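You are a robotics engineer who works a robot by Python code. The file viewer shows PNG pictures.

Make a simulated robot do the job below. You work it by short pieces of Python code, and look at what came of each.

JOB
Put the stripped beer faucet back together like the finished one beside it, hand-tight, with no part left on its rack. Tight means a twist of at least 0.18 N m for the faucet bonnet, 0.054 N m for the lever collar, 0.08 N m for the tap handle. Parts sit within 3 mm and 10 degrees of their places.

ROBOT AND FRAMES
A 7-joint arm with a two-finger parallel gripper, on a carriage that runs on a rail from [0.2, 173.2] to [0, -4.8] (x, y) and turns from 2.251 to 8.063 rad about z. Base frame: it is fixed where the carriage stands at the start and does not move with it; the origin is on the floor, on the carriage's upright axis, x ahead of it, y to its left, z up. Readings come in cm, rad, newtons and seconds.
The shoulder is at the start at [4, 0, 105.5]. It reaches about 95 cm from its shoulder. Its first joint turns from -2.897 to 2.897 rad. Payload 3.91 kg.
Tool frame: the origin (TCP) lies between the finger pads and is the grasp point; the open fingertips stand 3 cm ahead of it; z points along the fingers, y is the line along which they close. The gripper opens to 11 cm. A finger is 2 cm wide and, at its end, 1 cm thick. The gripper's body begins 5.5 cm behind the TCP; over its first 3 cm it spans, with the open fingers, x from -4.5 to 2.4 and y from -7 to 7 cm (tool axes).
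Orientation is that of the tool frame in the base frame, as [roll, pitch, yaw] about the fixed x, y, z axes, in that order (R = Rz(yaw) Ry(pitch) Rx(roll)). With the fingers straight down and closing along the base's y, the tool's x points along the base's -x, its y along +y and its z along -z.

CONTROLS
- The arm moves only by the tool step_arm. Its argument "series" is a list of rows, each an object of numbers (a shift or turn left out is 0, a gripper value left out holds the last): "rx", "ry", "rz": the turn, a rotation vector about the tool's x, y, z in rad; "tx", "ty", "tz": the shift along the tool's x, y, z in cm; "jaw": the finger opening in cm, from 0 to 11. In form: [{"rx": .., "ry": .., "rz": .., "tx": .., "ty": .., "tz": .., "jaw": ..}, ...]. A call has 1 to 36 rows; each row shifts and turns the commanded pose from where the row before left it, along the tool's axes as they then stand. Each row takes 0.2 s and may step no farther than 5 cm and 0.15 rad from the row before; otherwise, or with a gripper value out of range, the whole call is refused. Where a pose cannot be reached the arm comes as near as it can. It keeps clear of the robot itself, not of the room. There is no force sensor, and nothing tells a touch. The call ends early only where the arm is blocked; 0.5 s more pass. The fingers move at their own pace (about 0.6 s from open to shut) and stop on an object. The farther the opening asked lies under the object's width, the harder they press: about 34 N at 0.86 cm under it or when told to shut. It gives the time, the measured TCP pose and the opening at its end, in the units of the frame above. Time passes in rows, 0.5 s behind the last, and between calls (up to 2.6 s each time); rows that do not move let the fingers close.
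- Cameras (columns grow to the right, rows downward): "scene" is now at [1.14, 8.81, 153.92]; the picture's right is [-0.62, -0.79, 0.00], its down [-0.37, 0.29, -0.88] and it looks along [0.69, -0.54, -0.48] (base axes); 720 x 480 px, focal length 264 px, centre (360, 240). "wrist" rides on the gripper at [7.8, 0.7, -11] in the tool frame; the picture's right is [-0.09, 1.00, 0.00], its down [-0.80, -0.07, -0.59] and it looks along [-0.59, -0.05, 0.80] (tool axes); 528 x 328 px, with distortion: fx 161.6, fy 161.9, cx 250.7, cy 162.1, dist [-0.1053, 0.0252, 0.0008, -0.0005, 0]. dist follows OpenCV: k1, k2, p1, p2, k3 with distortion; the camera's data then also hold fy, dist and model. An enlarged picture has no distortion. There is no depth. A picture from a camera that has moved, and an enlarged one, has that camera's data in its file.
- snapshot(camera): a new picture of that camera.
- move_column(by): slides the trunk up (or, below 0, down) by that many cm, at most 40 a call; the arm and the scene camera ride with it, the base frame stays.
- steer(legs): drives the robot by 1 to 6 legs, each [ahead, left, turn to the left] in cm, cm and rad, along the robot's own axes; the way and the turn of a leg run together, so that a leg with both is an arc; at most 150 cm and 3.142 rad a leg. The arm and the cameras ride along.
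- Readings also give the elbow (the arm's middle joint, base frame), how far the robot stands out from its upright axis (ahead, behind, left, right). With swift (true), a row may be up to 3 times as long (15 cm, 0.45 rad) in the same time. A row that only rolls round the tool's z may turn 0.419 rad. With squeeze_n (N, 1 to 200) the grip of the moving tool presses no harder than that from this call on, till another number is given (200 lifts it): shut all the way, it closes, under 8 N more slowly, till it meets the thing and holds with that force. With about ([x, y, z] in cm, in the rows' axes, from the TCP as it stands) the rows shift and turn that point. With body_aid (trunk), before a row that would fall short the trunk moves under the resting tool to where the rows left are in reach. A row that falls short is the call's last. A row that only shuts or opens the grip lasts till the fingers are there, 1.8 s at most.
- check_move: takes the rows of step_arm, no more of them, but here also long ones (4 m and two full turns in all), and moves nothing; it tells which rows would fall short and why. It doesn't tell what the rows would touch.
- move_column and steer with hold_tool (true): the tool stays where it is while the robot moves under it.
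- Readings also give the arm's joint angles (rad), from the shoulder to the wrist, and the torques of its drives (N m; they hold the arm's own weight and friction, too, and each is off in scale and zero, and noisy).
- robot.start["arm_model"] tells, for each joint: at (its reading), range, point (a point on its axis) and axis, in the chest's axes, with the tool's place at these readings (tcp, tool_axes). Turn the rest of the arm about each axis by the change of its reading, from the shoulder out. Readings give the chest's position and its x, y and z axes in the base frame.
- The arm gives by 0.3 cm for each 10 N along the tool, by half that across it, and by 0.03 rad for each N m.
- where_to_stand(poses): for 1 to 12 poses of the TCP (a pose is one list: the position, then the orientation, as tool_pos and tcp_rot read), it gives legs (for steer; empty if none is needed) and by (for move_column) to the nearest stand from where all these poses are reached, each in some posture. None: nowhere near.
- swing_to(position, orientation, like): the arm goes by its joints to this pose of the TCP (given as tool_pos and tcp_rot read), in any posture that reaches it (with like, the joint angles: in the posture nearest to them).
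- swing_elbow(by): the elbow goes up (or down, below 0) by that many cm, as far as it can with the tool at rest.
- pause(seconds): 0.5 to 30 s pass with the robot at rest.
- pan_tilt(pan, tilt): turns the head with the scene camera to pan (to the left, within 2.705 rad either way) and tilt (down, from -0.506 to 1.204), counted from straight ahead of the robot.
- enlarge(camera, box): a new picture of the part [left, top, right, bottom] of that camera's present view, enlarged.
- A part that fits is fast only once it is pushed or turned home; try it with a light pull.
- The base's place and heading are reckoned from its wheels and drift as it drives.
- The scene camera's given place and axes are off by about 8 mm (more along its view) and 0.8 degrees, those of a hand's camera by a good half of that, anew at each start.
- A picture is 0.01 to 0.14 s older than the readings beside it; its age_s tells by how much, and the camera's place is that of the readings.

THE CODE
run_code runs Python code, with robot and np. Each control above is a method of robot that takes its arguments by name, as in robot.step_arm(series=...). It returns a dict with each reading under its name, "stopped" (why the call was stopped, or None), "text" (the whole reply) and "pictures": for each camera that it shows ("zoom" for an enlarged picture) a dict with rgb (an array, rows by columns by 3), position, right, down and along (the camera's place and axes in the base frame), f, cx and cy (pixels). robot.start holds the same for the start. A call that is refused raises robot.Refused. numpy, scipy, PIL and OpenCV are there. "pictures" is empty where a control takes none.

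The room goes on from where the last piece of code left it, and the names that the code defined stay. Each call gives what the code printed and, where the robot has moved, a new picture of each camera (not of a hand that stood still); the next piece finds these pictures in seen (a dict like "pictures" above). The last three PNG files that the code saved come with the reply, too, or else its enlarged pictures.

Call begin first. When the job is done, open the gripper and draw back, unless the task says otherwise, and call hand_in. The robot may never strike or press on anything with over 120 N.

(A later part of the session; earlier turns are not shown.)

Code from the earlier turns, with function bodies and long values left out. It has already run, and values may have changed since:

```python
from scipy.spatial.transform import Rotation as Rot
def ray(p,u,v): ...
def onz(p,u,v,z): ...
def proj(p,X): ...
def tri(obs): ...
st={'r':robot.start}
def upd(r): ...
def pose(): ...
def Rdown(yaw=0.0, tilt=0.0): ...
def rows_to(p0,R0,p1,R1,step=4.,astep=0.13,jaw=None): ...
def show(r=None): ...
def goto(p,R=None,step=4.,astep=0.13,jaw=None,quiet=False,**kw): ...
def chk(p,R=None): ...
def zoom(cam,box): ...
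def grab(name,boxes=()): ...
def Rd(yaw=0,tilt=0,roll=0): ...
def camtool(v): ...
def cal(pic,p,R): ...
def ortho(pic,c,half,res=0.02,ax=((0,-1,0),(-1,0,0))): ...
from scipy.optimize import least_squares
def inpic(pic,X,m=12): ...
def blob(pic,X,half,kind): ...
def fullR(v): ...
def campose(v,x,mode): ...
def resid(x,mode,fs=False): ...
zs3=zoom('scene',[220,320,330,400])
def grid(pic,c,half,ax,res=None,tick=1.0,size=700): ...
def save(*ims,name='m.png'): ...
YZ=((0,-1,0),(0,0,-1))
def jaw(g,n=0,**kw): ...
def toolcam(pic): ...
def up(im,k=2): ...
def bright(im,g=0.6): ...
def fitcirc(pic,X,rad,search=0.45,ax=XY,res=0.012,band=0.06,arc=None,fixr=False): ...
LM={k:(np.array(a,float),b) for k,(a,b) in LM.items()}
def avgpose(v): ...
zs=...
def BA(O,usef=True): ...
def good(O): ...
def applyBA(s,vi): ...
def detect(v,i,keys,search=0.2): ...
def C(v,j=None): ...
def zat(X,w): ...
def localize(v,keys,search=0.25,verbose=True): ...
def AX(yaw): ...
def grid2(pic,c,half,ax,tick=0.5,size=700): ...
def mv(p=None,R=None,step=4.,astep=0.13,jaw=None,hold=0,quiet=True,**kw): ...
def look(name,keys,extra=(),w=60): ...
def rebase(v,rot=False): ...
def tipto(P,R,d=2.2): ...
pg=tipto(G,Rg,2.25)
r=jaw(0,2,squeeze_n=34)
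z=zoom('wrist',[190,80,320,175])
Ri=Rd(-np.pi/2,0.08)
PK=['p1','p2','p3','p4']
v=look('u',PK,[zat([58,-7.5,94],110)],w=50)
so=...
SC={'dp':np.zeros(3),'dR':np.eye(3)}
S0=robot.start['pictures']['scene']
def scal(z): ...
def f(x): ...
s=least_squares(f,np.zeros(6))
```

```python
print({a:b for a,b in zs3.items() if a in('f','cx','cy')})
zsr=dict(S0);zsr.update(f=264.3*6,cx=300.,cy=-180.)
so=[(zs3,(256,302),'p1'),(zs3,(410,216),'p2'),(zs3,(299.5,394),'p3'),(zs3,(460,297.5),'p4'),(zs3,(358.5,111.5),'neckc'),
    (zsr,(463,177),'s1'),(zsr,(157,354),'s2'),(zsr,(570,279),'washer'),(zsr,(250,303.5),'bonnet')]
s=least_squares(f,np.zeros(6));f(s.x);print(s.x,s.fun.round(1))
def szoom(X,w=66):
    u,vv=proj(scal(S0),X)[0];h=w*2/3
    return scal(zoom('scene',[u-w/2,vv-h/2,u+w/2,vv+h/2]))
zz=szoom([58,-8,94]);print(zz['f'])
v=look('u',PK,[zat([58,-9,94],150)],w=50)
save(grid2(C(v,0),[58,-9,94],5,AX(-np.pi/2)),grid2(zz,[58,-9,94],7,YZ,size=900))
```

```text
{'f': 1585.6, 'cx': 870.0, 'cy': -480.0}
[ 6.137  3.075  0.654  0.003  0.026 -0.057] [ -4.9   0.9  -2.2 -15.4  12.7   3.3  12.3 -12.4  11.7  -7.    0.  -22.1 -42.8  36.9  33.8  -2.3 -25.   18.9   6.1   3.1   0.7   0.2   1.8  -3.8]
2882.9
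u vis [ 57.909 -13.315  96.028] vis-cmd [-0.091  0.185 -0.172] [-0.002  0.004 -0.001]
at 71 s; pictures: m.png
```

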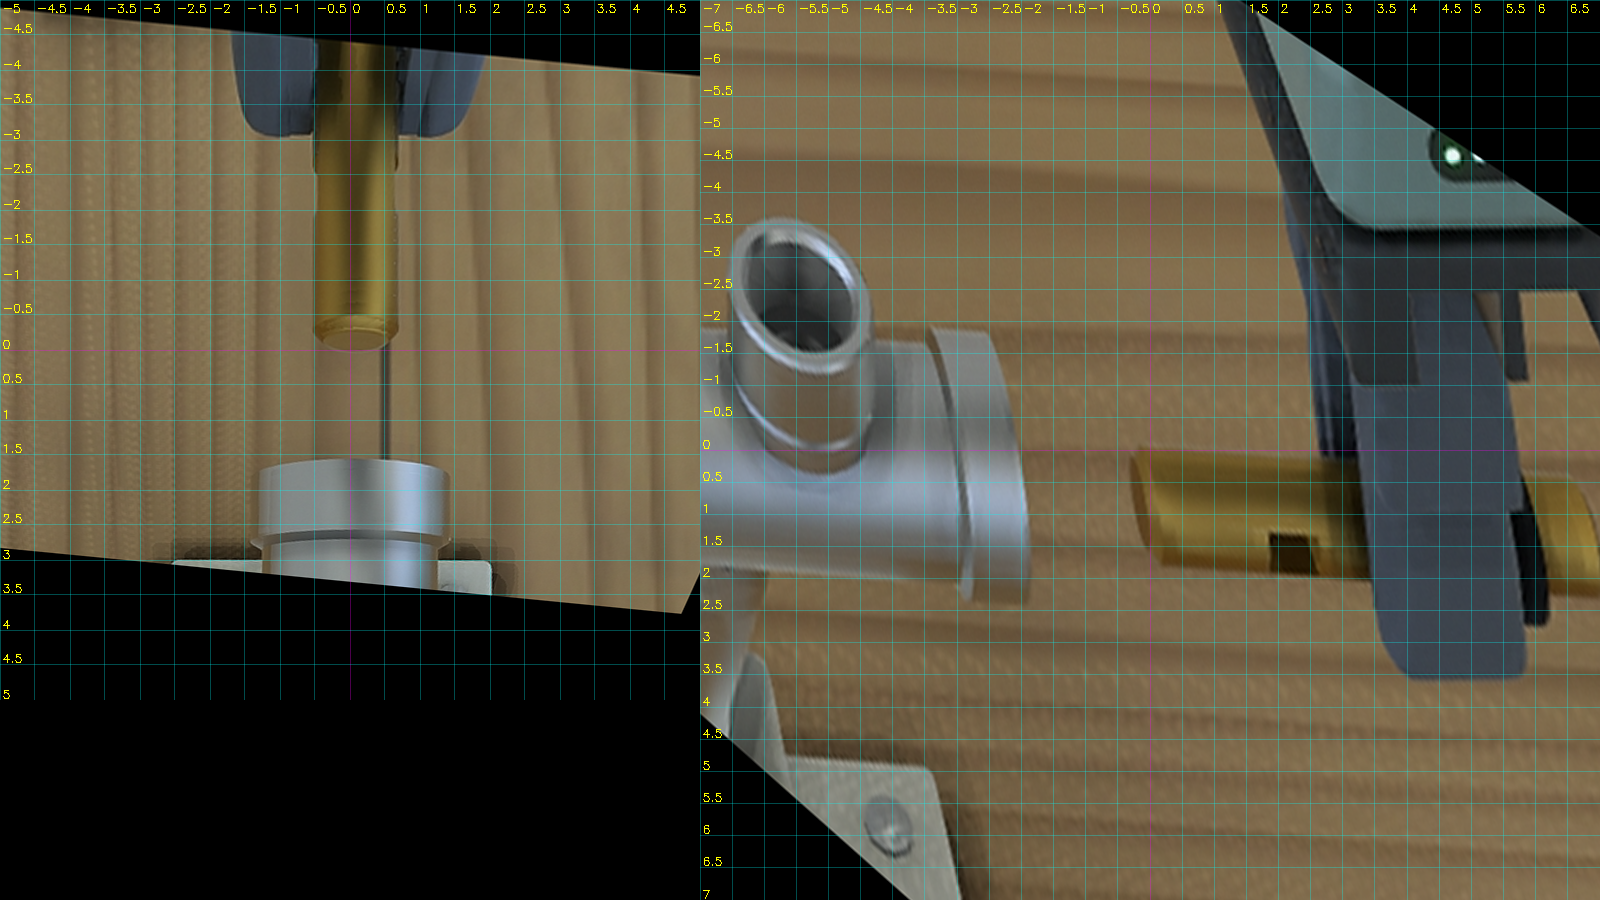

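```python
z_=zoom('scene',[310,270,430,360]);zsr.update(f=z_['f'],cx=z_['cx'],cy=z_['cy']);print(z_['f'],z_['cx'],z_['cy'],z_['position'])
s=least_squares(f,np.zeros(6));f(s.x);print(s.x,s.fun.round(1))
zz=szoom([58,-8,94]);
save(grid2(zz,[58,-9,94],7,YZ,size=1000))
```

```text
1409.4 306.7 -160.0 [  1.15   8.81 153.93]
[ 0.476  0.095  0.44   0.002 -0.02   0.003] [-0.4  0.5  0.5 -0.1 -0.2 -1.  -0.3  0.5  0.2  0.3 -0.3 -0.1  0.4  0.3  0.   0.1  0.1 -0.7  0.5  0.1  0.4  0.2 -1.4  0.2]
at 71 s; pictures: m.png
```

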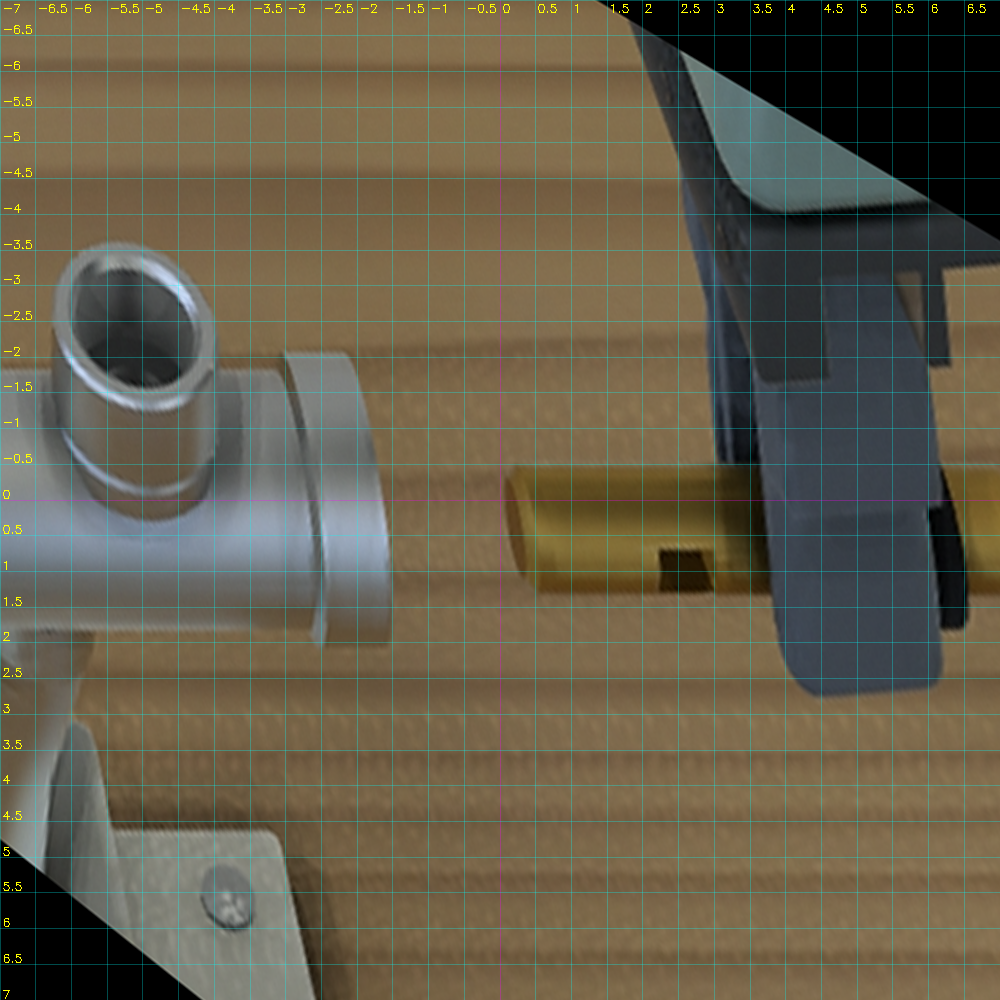

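```python
def dm(d,**kw):
    return mv(st['cmd'][0]+np.array(d,float),**kw)
def two(c=[58,-8,94],half=3):
    v=look('u',PK,[zat(c,110)],w=50); zz=szoom(c,60)
    save(grid2(C(v,0),c,half,AX(-np.pi/2)),grid2(zz,c,half,YZ)); return v
dm([0.03,1.6,0.39],step=0.8,hold=2,quiet=False)
v=two()
```

```text
cmd [ 58.03 -11.9   96.59] meas-cmd [ 0.1   0.13 -0.19] [-0.004  0.005 -0.   ] gap 1.13 q7 1.597 tq [ -0.48 -16.33   1.49  -3.65   0.09   0.08  -0.1 ]
u vis [ 58.106 -11.821  96.452] vis-cmd [ 0.076  0.079 -0.138] [-0.003  0.005 -0.001]
at 72 s; pictures: scene, wrist, m.png
```

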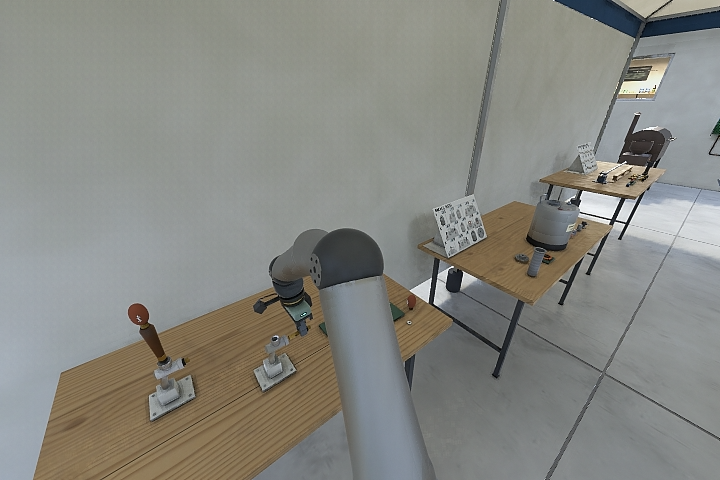

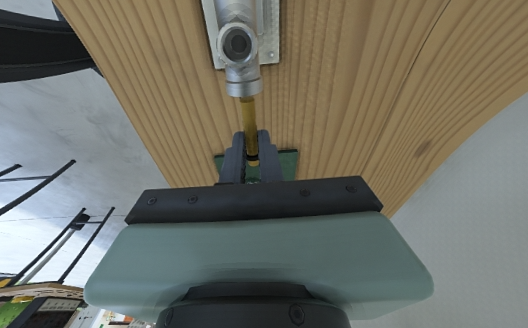

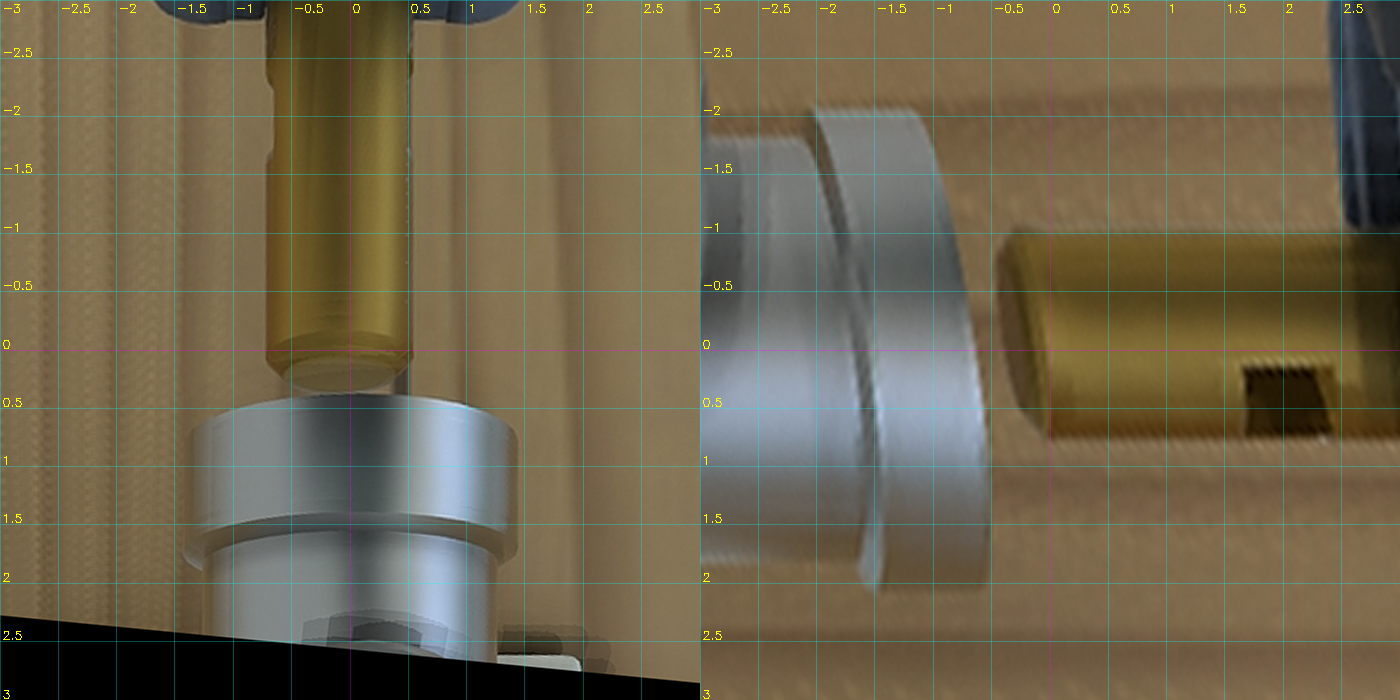

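```python
dm([-0.11,0.4,0.0],step=0.3,hold=2,quiet=False)
v=two()
```

```text
cmd [ 57.92 -11.5   96.59] meas-cmd [ 0.12  0.11 -0.19] [-0.004  0.004 -0.   ] gap 1.13 q7 1.604 tq [ -0.4  -16.08   1.37  -3.61   0.03   0.12  -0.11]
u vis [ 57.981 -11.473  96.408] vis-cmd [ 0.061  0.027 -0.182] [-0.003  0.003 -0.   ]
at 73 s; pictures: scene, wrist, m.png
```

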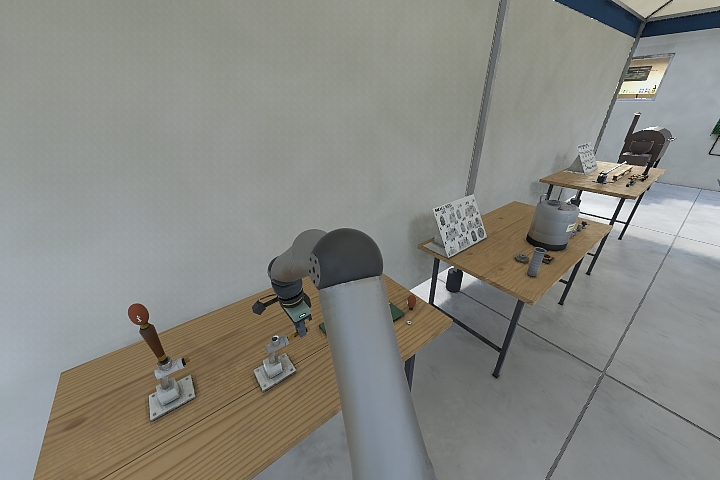

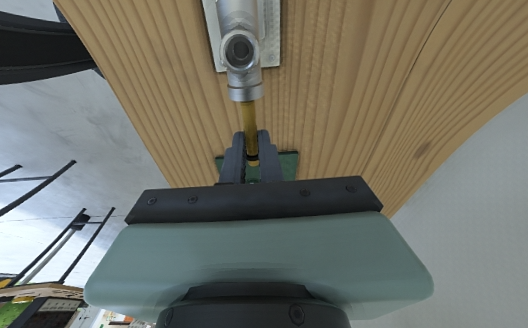

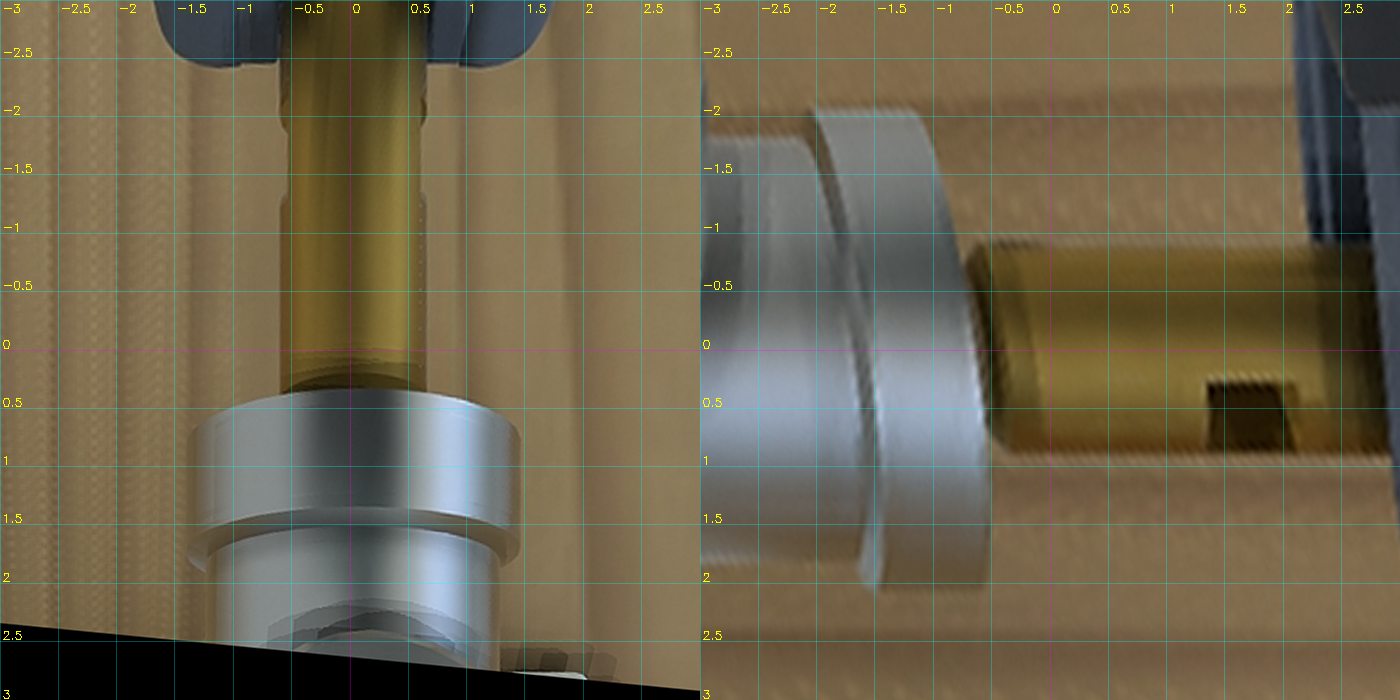

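```python
for d in (0.6,0.7,0.9,0.8):
    dm([0,d,0.0],step=0.2,hold=1,quiet=False)
    if abs(st['r']['joint torques'][0])>5: break
v=two()
```

```text
cmd [ 57.92 -10.9   96.59] meas-cmd [-0.02  0.01 -0.1 ] [-0.005  0.005 -0.   ] gap 1.13 q7 1.616 tq [ -1.38 -16.67   1.33  -4.13   0.05   0.13  -0.02]
cmd [ 57.92 -10.2   96.59] meas-cmd [ 0.12 -0.13 -0.19] [-0.004  0.004 -0.   ] gap 1.13 q7 1.627 tq [ -0.74 -15.91   1.35  -3.67  -0.03   0.13   0.02]
cmd [57.92 -9.3  96.59] meas-cmd [-0.02  0.19 -0.18] [-0.004  0.004 -0.   ] gap 1.13 q7 1.644 tq [ -0.15 -16.66   1.55  -3.39   0.08   0.08  -0.08]
cmd [57.92 -8.5  96.59] meas-cmd [ 0.05  0.02 -0.28] [-0.004  0.004 -0.   ] gap 1.13 q7 1.658 tq [ -1.06 -15.92   1.17  -3.96   0.     0.1    0.  ]
u vis [57.967 -8.506 96.41 ] vis-cmd [ 0.047 -0.006 -0.18 ] [-0.003  0.003  0.   ]
at 78 s; pictures: scene, wrist, m.png
```

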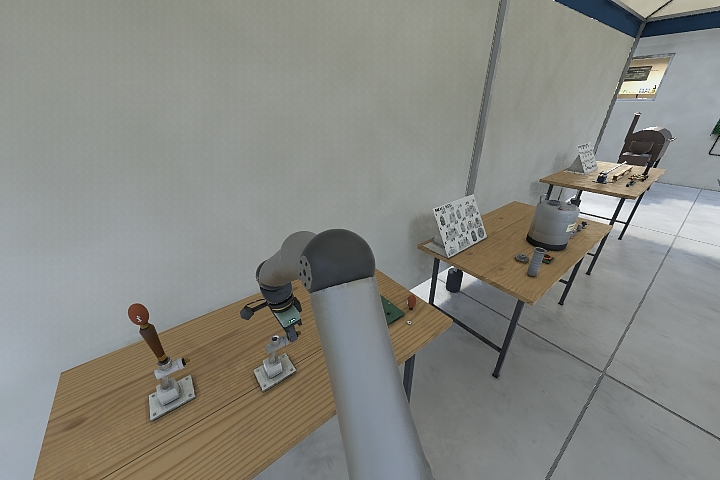

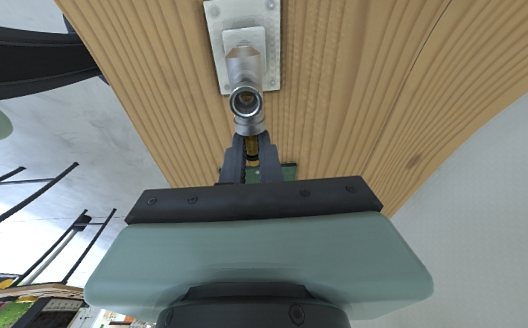

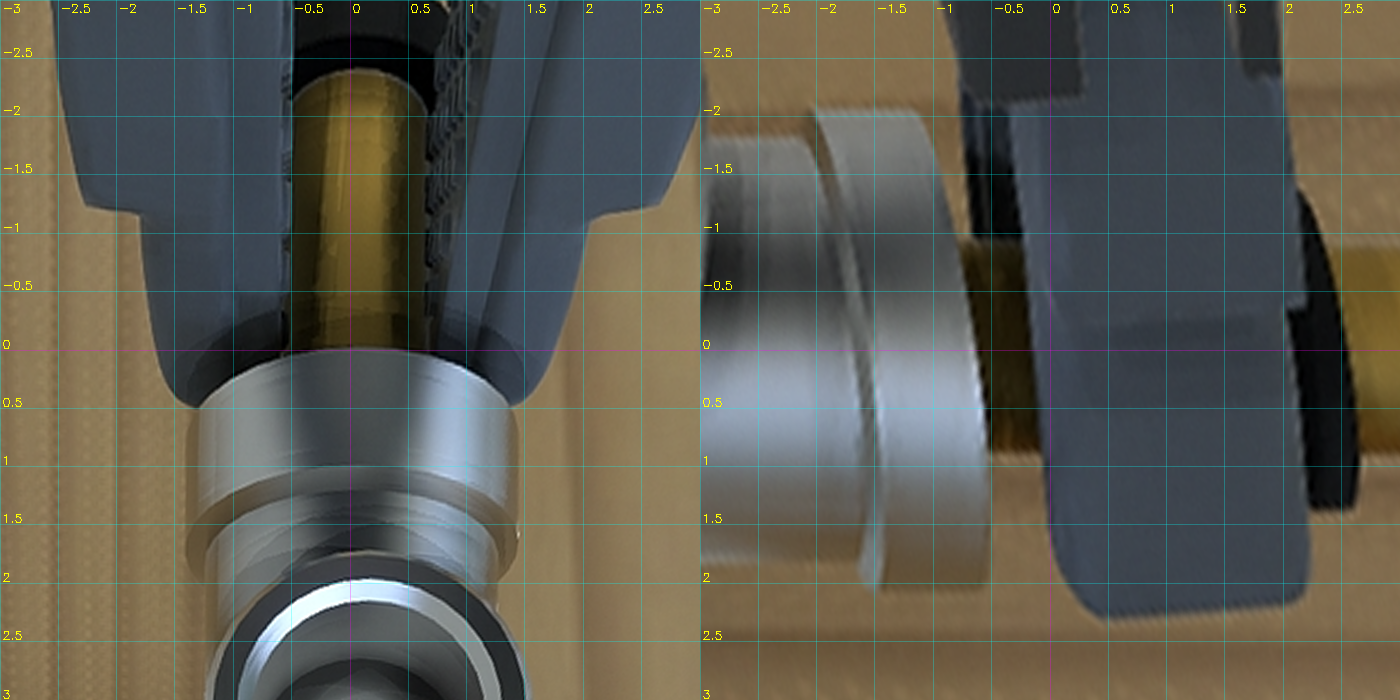

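```python
dm([0,0.2,0.0],step=0.2,hold=1)
r=jaw(3.2,1)
v=look('u',PK,w=50); rebase(v,True)
R0=Rd(-np.pi/2,0)
mv([57.98,-11.42,96.2],R0,step=1,hold=2,quiet=False)
v=two([58,-9.5,94],3.5)
```

```text
u vis [58.013 -8.299 96.403] vis-cmd [ 0.093  0.001 -0.187] [-0.002  0.004 -0.001]
cmd [ 57.98 -11.42  96.2 ] meas-cmd [-0.03  0.01  0.02] [-0.    -0.005 -0.001] gap 3.25 q7 1.546 tq [ -0.99 -16.35   1.15  -3.4    0.03   0.02   0.03]
u vis [ 57.914 -11.429  96.228] vis-cmd [-0.066 -0.009  0.028] [-0.    -0.004 -0.001]
at 81 s; pictures: scene, wrist, m.png
```

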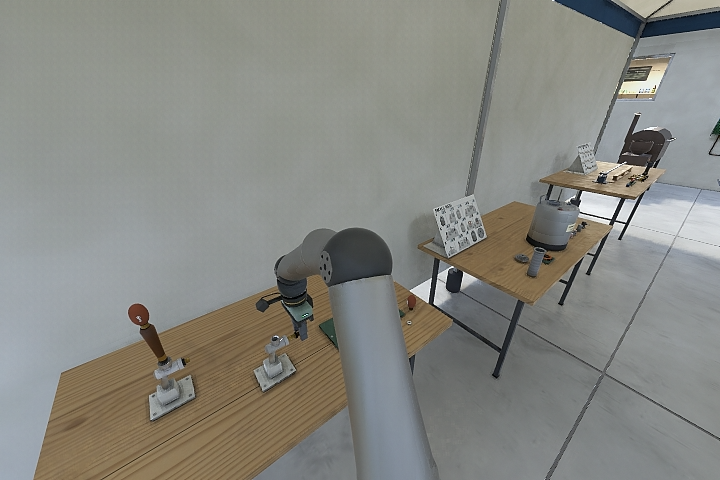

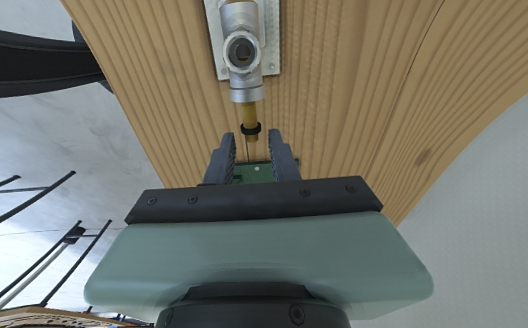

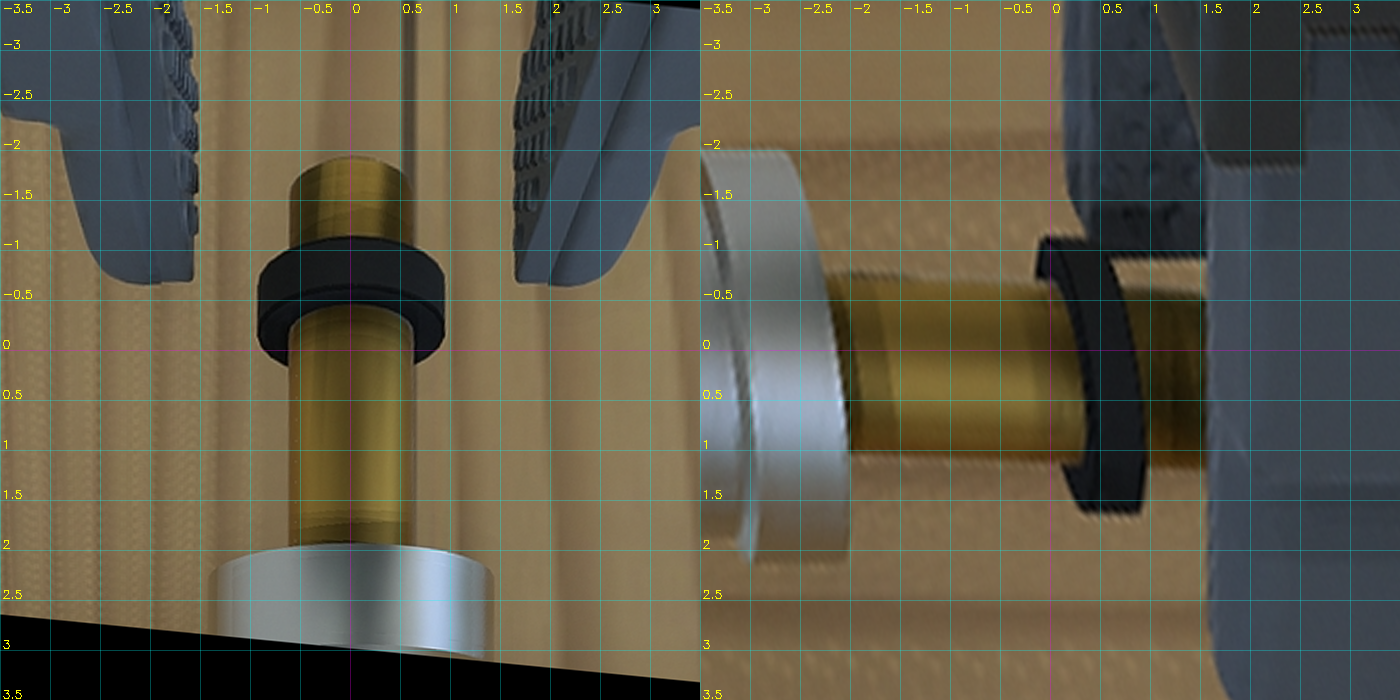

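```python
dm([0.05,0.12,-0.1],step=0.3)
r=jaw(0,2,squeeze_n=10); print(r['finger_gap'])
dm([0,0.3,0.2],step=0.15,quiet=False)
dm([0,0.8,0.05],step=0.2,quiet=False)
dm([0,0.8,0.0],step=0.2,hold=1,quiet=False)
v=two([58,-7.5,94],3.5)
```

```text
1.14
cmd [ 58.03 -11.    96.3 ] meas-cmd [-0.12 -0.09 -0.11] [-0.002 -0.005 -0.001] gap 1.14 q7 1.555 tq [ -1.32 -16.41   1.43  -2.9    0.22   0.27  -0.1 ]
cmd [ 58.03 -10.2   96.35] meas-cmd [-0.15  0.07 -0.04] [-0.002 -0.003 -0.001] gap 1.14 q7 1.571 tq [ -0.48 -16.68   1.51  -3.34   0.1    0.02  -0.04]
cmd [58.03 -9.4  96.35] meas-cmd [ 0.01  0.01 -0.04] [-0.002 -0.003 -0.001] gap 1.14 q7 1.583 tq [ -0.51 -16.51   1.41  -3.15   0.11   0.07   0.01]
u vis [57.963 -9.414 96.279] vis-cmd [-0.067 -0.014 -0.071] [-0.    -0.003  0.001]
at 87 s; pictures: scene, wrist, m.png
```

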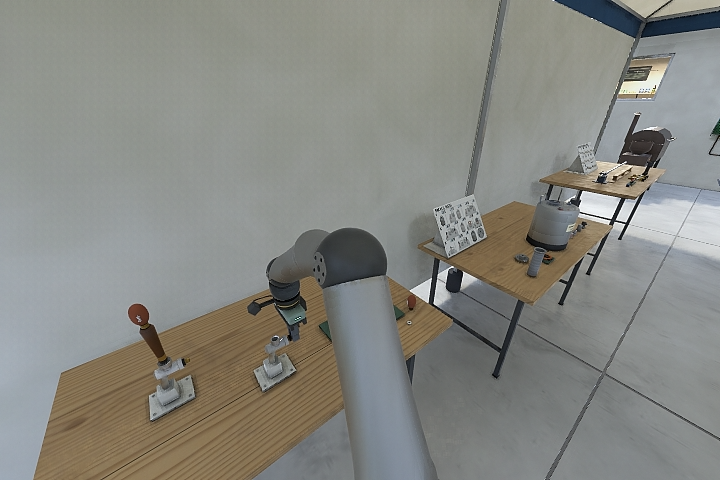

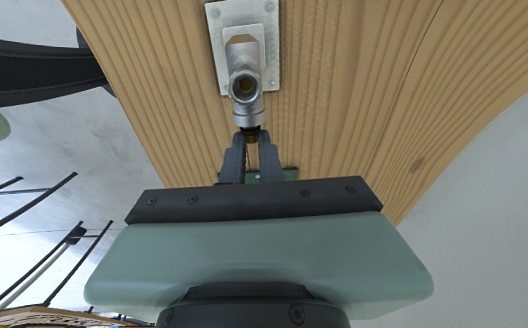

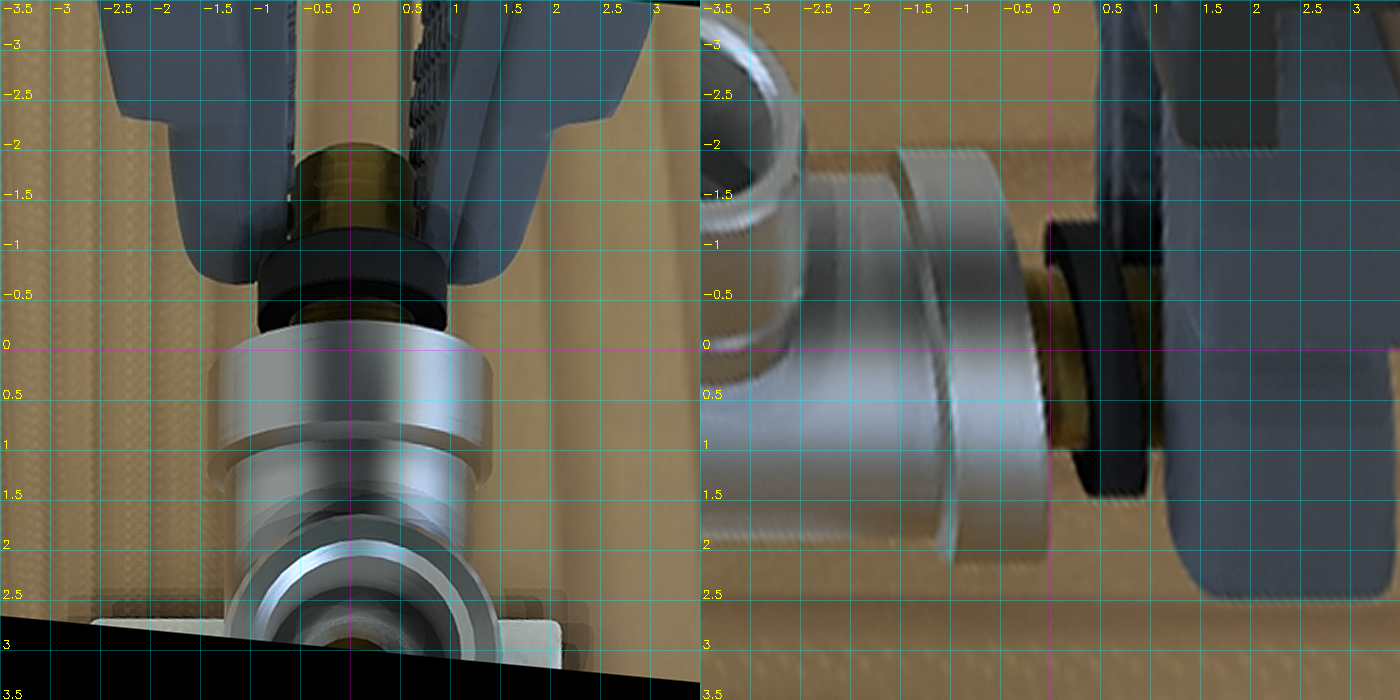

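```python
rebase(v,True)
A=np.array([57.97,-9.40,94.0])
def Rroll(th): return Rot.from_euler('y',th).as_matrix()@R0
def rollto(th0,th1,d=2.28,step=0.08):
    n=max(1,int(np.ceil(abs(th1-th0)/step)));rows=[];p0,Ra=st['cmd']
    for th in np.linspace(th0,th1,n+1)[1:]:
        Rb=Rroll(th);p1=A-Rb[:,2]*d;rows+=rows_to(p0,Ra,p1,Rb);p0,Ra=p1,Rb
    r=upd(robot.step_arm(series=rows+[dict(tx=0.)]));st['cmd']=(p0,Ra)
    pm,Rm=pose();print(r['stopped'],pm-p0,Rot.from_matrix(Rm@Ra.T).as_rotvec(),r['joint angles'],r['joint torques'])
jaw(2.8,1)
rollto(0,-np.pi/4)
v=look('u',PK,[zat([58,-7.5,94],90)],w=50)
Rb=Rroll(-np.pi/4)
save(grid2(C(v,0),[57.97,-7.5,94],3.5,(-Rb[:,1],Rb[:,0])))
print('grip pt',v['pf']+v['Rf'][:,2]*2.28-A)
```

```text
None [-0.138 -0.03   0.138] [-0.    -0.001 -0.002] [0.588, 0.407, 0.391, 2.236, -0.209, -0.241, 1.508] [-0.58, -11.46, 0.93, -2.57, 0.04, -0.45, -0.06]
u vis [56.316 -9.413 95.747] vis-cmd [-0.042 -0.013  0.135] [ 0.001 -0.001 -0.003]
grip pt [-0.04  -0.017  0.137]
at 90 s; pictures: scene, wrist, m.png
```

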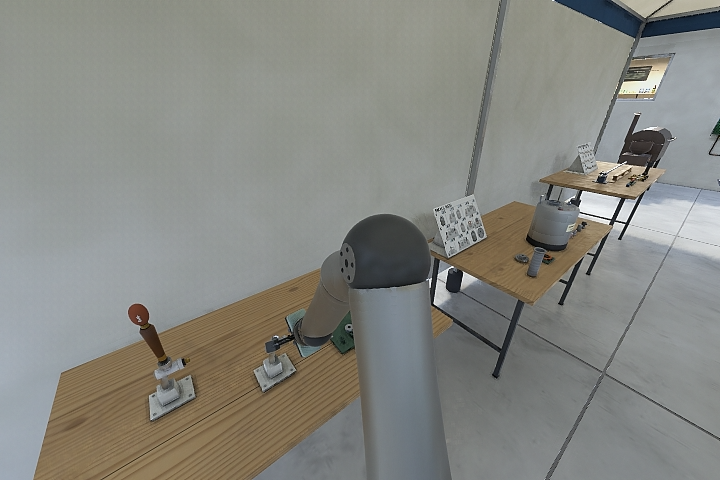

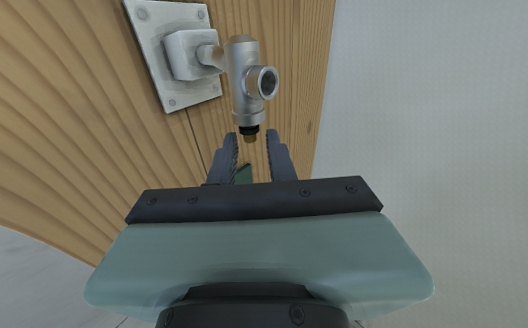

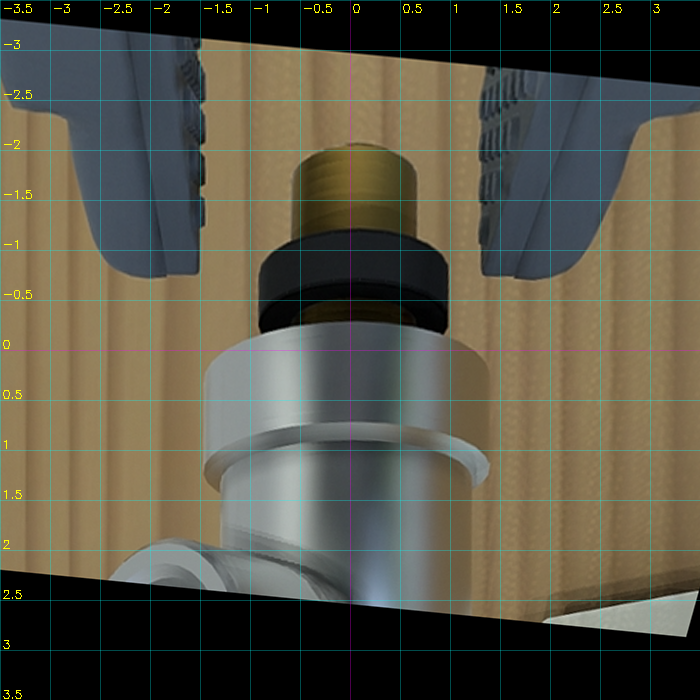

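```python
def rollto(th0,th1,d=2.28,step=0.07):
    n=max(1,int(np.ceil(abs(th1-th0)/step)));rows=[];p0,Ra=st['cmd']
    for th in np.linspace(th0,th1,n+1)[1:]:
        Rb=Rroll(th);p1=A-Rb[:,2]*d+np.array([0.03,0,-0.12])*th/(-np.pi/4);rows+=rows_to(p0,Ra,p1,Rb);p0,Ra=p1,Rb
    r=upd(robot.step_arm(series=rows+[dict(tx=0.)]));st['cmd']=(p0,Ra)
    pm,Rm=pose();print(r['stopped'],r['finger_gap'],pm-p0,Rot.from_matrix(Rm@Ra.T).as_rotvec(),r['joint angles'],r['joint torques'])
rollto(-np.pi/4,-np.pi/4)
print(jaw(0,2,squeeze_n=12)['finger_gap'])
rollto(-np.pi/4,0)
v=look('u',PK,[zat([58,-4,95],60)],w=50); im1=bright(v['z'][0]['rgb'])
jaw(2.8,1)
rollto(0,-np.pi/4,step=0.12)
print(jaw(0,2,squeeze_n=12)['finger_gap'])
rollto(-np.pi/4,0)
v=look('u',PK,[zat([58,-4,95],60)],w=50); im2=bright(v['z'][0]['rgb'])
save(im1,im2)
```

```text
None 2.77 [-0.098 -0.01  -0.002] [ 0.002 -0.001 -0.002] [0.586, 0.41, 0.389, 2.236, -0.208, -0.243, 1.508] [-1.0, -11.69, 1.01, -2.28, 0.11, -0.47, -0.03]
1.16
None 1.16 [0.02 0.09 0.16] [-0.     0.001  0.   ] [0.412, 0.59, 0.33, 1.646, -0.227, 0.942, 1.573] [-1.02, -15.53, 0.95, -3.53, -0.05, 0.23, -0.01]
u vis [57.926 -9.442 96.391] vis-cmd [-0.044 -0.042  0.111] [-0.001  0.001 -0.001]
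None 2.86 [-0.008 -0.01   0.008] [ 0.001 -0.002 -0.001] [0.578, 0.408, 0.379, 2.234, -0.225, -0.243, 1.527] [-0.91, -11.83, 0.8, -2.83, 0.18, -0.39, -0.06]
1.14
None 1.14 [-0.06  0.13  0.22] [0.003 0.008 0.002] [0.428, 0.597, 0.356, 1.637, -0.241, 0.958, 1.583] [-0.45, -16.65, 1.92, -3.24, 0.12, 0.04, -0.02]
u vis [57.981 -9.352 96.411] vis-cmd [0.011 0.048 0.131] [0.002 0.007 0.   ]
at 103 s; pictures: scene, wrist, m.png
```

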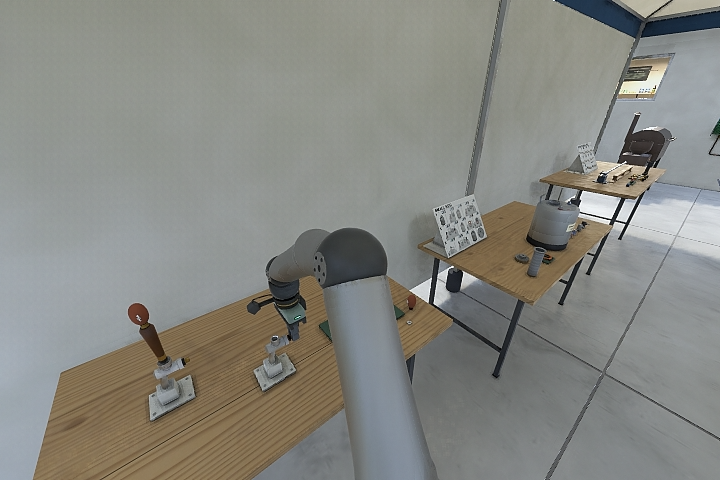

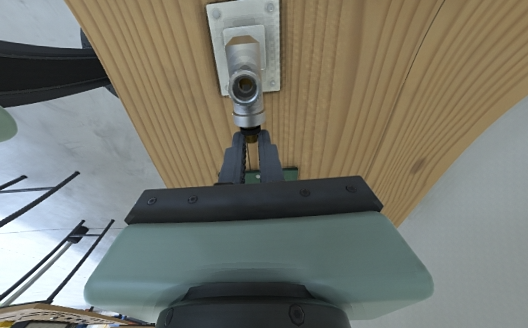

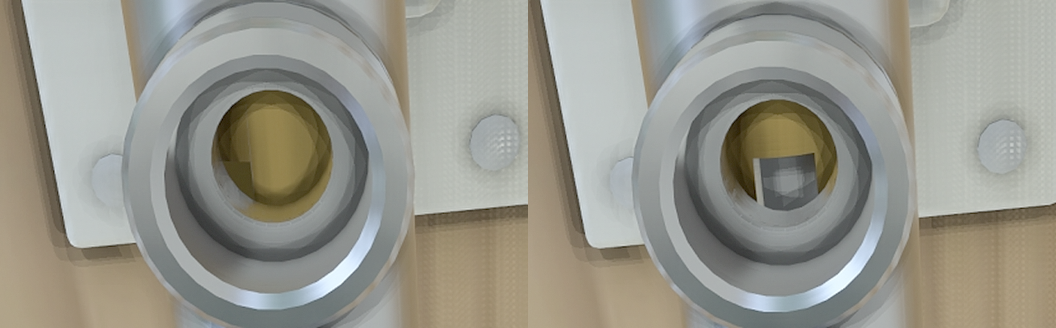

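```python
dm([0,0.3,-0.1],step=0.15,hold=1,quiet=False)
dm([0,0.3,0],step=0.1,hold=1,quiet=False)
v=look('u',PK,[zat([58,-4,95],60)],w=50)
save(bright(grid2(C(v,0),[57.98,-3.92,94.55],1.2,AX(-np.pi/2),tick=0.2)),grid2(szoom([58,-7.5,94],60),[58,-7.5,94],3.5,YZ)); print(C(v,0)['position'])
```

```text
cmd [57.97 -9.1  96.18] meas-cmd [ 0.03 -0.07  0.1 ] [ 0.     0.003 -0.001] gap 1.14 q7 1.59 tq [ -1.05 -15.88   1.52  -3.05   0.06   0.24  -0.01]
cmd [57.97 -8.8  96.18] meas-cmd [-0.03  0.02  0.12] [ 0.     0.005 -0.001] gap 1.14 q7 1.593 tq [ -1.66 -16.91   1.87  -3.64   0.25   0.16   0.02]
u vis [57.966 -8.819 96.328] vis-cmd [-0.004 -0.019  0.148] [ 0.001  0.004 -0.001]
[ 58.7    -1.153 107.623]
at 105 s; pictures: scene, wrist, m.png
```

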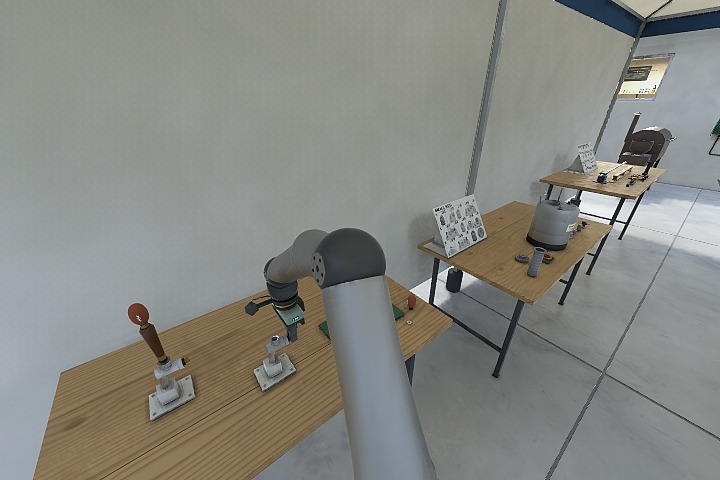

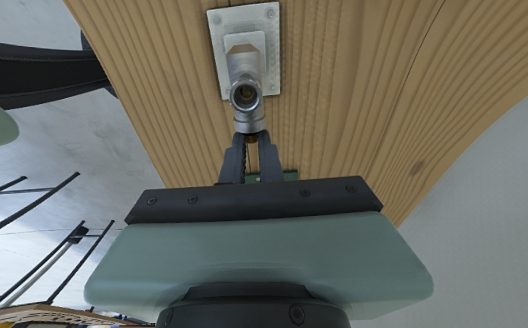

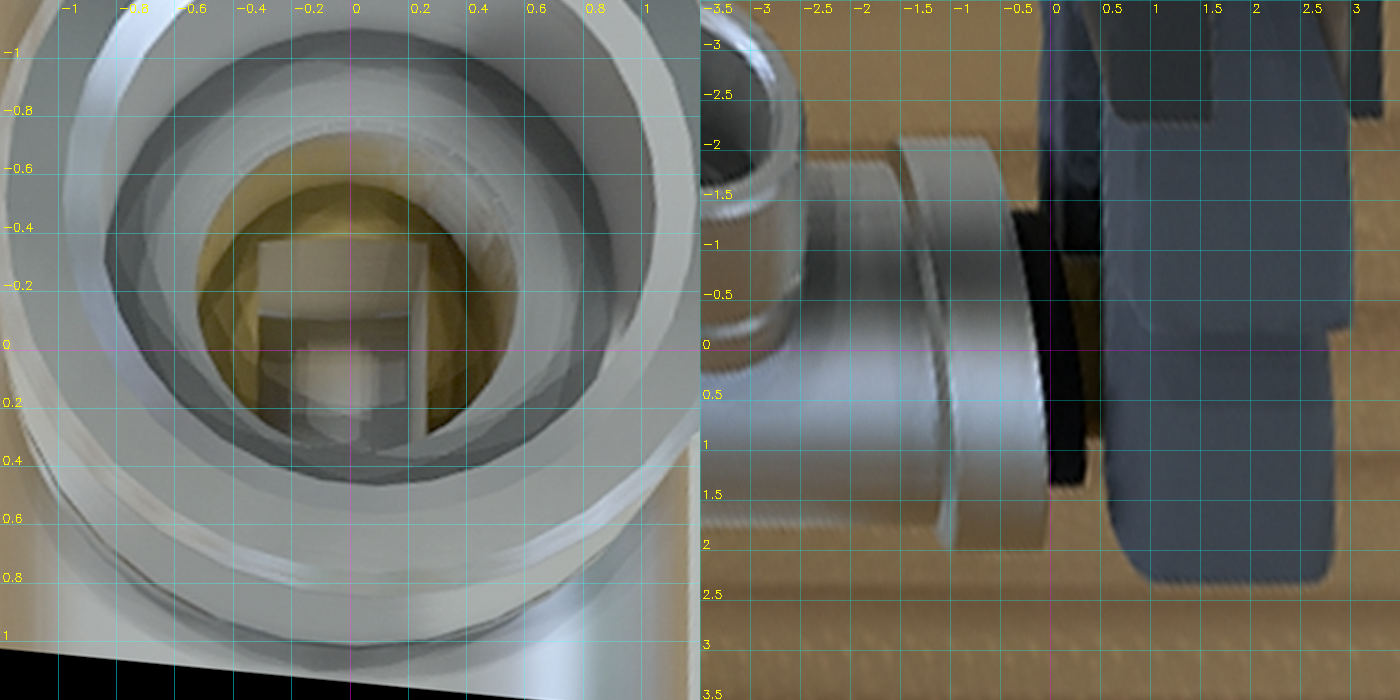

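```python
dm([0,0.2,0],step=0.1,hold=2,quiet=False)
v=look('u',PK,w=50)
dm([0,-0.15,0],step=0.1,hold=1,quiet=False)
jaw(3.5,1)
dm([0,-2,0.5],step=1)
dm([0,0,6],step=2,hold=1)
v=look('u',PK,[zat([58,-4,95],70)],w=50)
save(bright(grid2(C(v,0),[57.98,-3.92,94.55],1.2,AX(-np.pi/2),tick=0.2)),grid2(szoom([58,-7.5,94],60),[58,-7.5,94],3.5,YZ)); print(C(v,0)['position'])
```

```text
cmd [57.97 -8.6  96.18] meas-cmd [ 0.08 -0.2   0.2 ] [-0.003  0.004 -0.001] gap 1.14 q7 1.599 tq [ -3.56 -15.95   4.11  -2.8    1.31   0.16   0.01]
u vis [57.948 -8.796 96.339] vis-cmd [-0.022 -0.196  0.159] [-0.003  0.004 -0.001]
cmd [57.97 -8.75 96.18] meas-cmd [ 0.09 -0.06  0.2 ] [-0.002  0.004 -0.001] gap 1.14 q7 1.597 tq [ -2.17 -15.86   3.23  -3.13   0.92   0.18  -0.09]
u vis [ 57.952 -10.66  102.743] vis-cmd [-0.018  0.09   0.063] [-0.002  0.003 -0.002]
[ 58.682  -2.966 114.02 ]
at 110 s; pictures: scene, wrist, m.png
```

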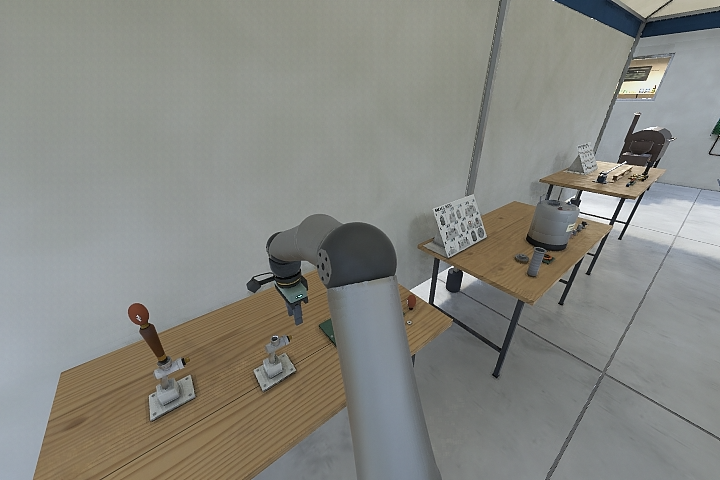

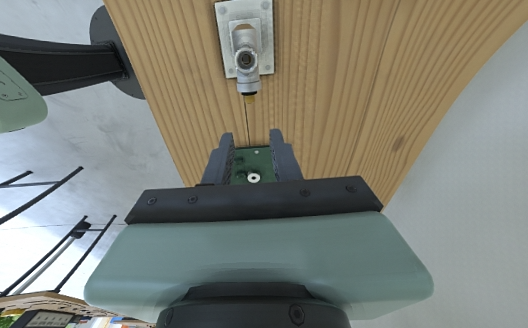

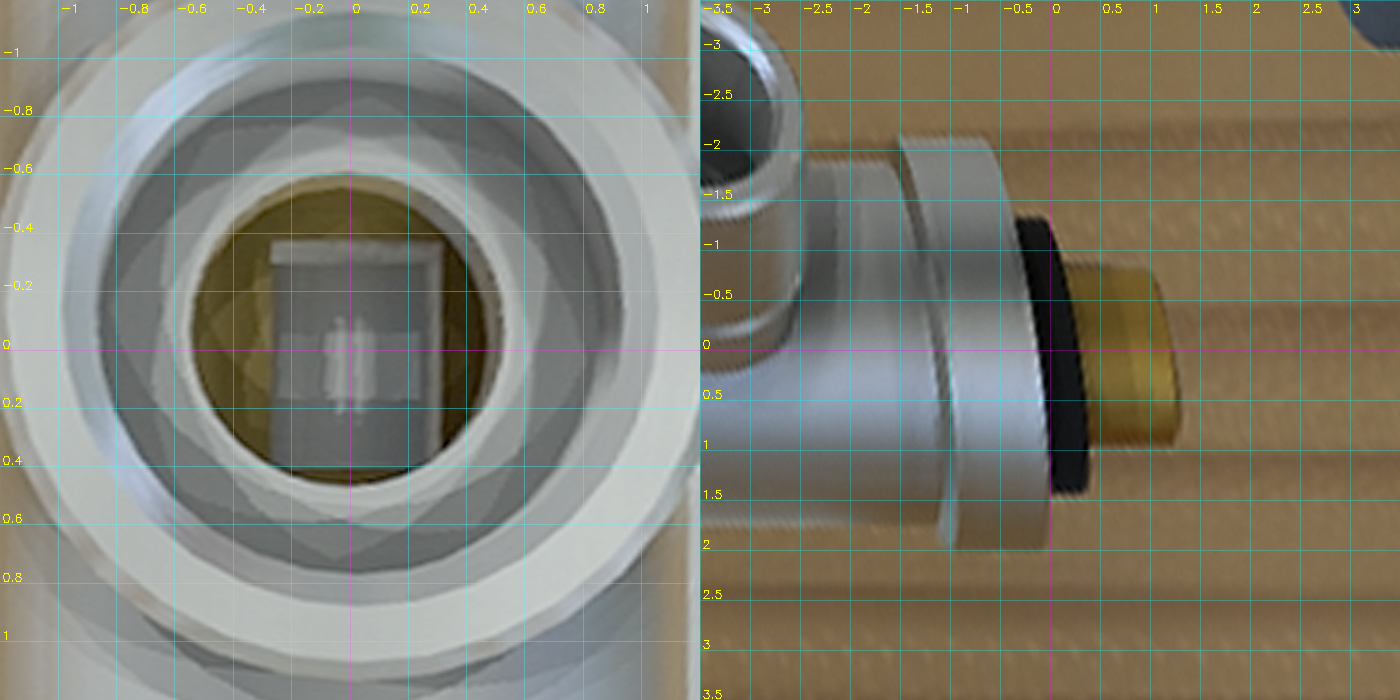

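```python
r=upd(robot.move_column(by=6)); show(r)
r=upd(robot.steer(legs=[[0,-4.6,0]])); print(r['text'])
st['cmd']=pose()
print(chk([67.7,-39,105],Rd(-0.55,0.05)))
```

```text
pos [ 57.99 -10.46 108.76] rot [-3.139  0.001  1.569] gap 3.47 q [ 0.466  0.527  0.38   1.566 -0.213  1.094  1.539] stop None
t: 111.9
tool_pos: [57.89, -15.1, 108.64]
tcp_rot: [-3.139, 0.001, 1.569]
finger_gap: 3.47
joint angles: [0.464, 0.527, 0.38, 1.566, -0.213, 1.094, 1.541]
joint torques: [-0.68, -15.63, 1.35, -3.82, 0.08, 0.08, -0.03]
elbow: [24.32, -13.03, 142.58]
trunk travel left (down, up): [-56.0, 3.0]
robot x, y, heading: [-0.39, -4.42, -0.002]
stands out: [63.6, 20.9, 198.8, 21.3]
chest position: [0.03, -4.48, 111.53]
chest axes: [[1.0, 0.0001, 0.0], [-0.0001, 1.0, 0.0002], [0.0, -0.0002, 1.0]]
head pan, tilt: [-0.665, 0.496]
every row is in reach
at 112 s; pictures: scene, wrist
```

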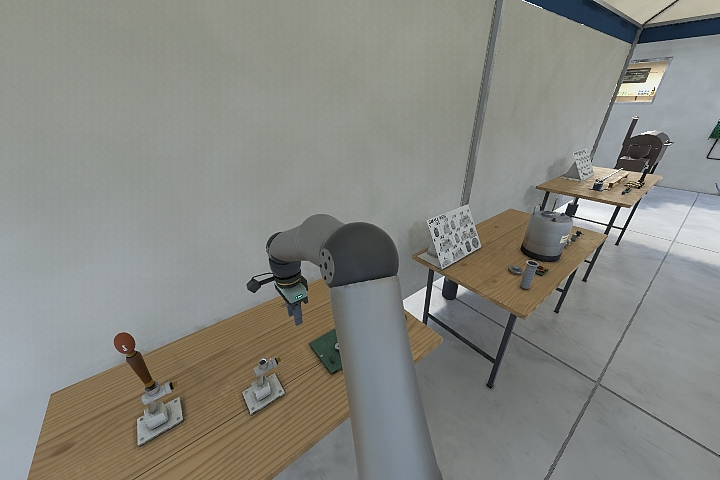

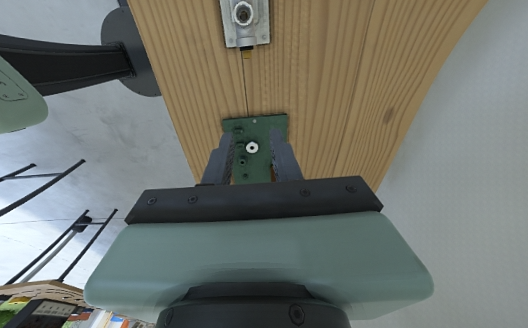

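```python
def look(name,keys,extra=(),w=60,search=0.25,verbose=True):
    v=grab(name,list(extra)+[zat(LM[k][0],w) for k in keys]); localize(v,keys,search=search,verbose=False)
    p,R=st['cmd']; pa,_=avgpose(v)
    if verbose: print(name,'vis',v['pf'],'vis-cmd',v['pf']-p,Rot.from_matrix(v['Rf']@R.T).as_rotvec().round(4),'vis-read',v['pf']-pa)
    return v
v=look('w',['p2','p4','s2','bonnet'],search=0.35)
mv([58,-25,108],Rd(-0.8),jaw=6)
v=look('w',['s1','s2','bonnet','washer'],search=0.35)
mv([60,-35,106],Rd(0))
v=look('w',['s1','s2','bonnet','washer'],[zat([67.7,-39,87],50)],search=0.35);va=v
mv([67,-40,104],Rd(0.3,0.05),quiet=False)
v=look('w',['s1','s2','bonnet'],[zat([67.7,-39,87],50)],search=0.35);vb=v
mv([66,-40,104],Rd(-1.3,0.0),quiet=False)
v=look('w',['s1','s2','bonnet'],[zat([67.7,-39,87],50)],search=0.35);vc=v
save(va['z'][0]['rgb'],vb['z'][0]['rgb'],vc['z'][0]['rgb'])
```

```text
w vis [ 57.951 -15.132 108.793] vis-cmd [ 0.061 -0.032  0.153] [-0.001  0.001  0.001] vis-read [ 0.115 -0.015  0.128]
w vis [ 58.096 -25.045 108.162] vis-cmd [ 0.096 -0.045  0.162] [-0.001  0.003 -0.001] vis-read [-0.024  0.033  0.038]
w vis [ 59.94  -35.112 105.94 ] vis-cmd [-0.06  -0.112 -0.06 ] [0.001 0.002 0.003] vis-read [ 0.02   0.001 -0.031]
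cmd [ 67. -40. 104.] meas-cmd [0.17 0.04 0.06] [0.007 0.004 0.003] gap 5.97 q7 -0.663 tq [ -0.45 -22.82   2.43  -3.29   0.     0.05   0.  ]
w vis [ 67.056 -40.034 104.021] vis-cmd [ 0.056 -0.034  0.021] [0.005 0.004 0.002] vis-read [-0.057 -0.032 -0.06 ]
cmd [ 66. -40. 104.] meas-cmd [0.13 0.07 0.02] [0.004 0.003 0.   ] gap 5.97 q7 0.899 tq [ -0.68 -22.92   2.07  -3.91   0.12   0.03  -0.09]
w vis [ 66.006 -40.069 104.061] vis-cmd [ 0.006 -0.069  0.061] [0.003 0.002 0.   ] vis-read [ 0.023 -0.093  0.045]
at 120 s; pictures: scene, wrist, m.png
```

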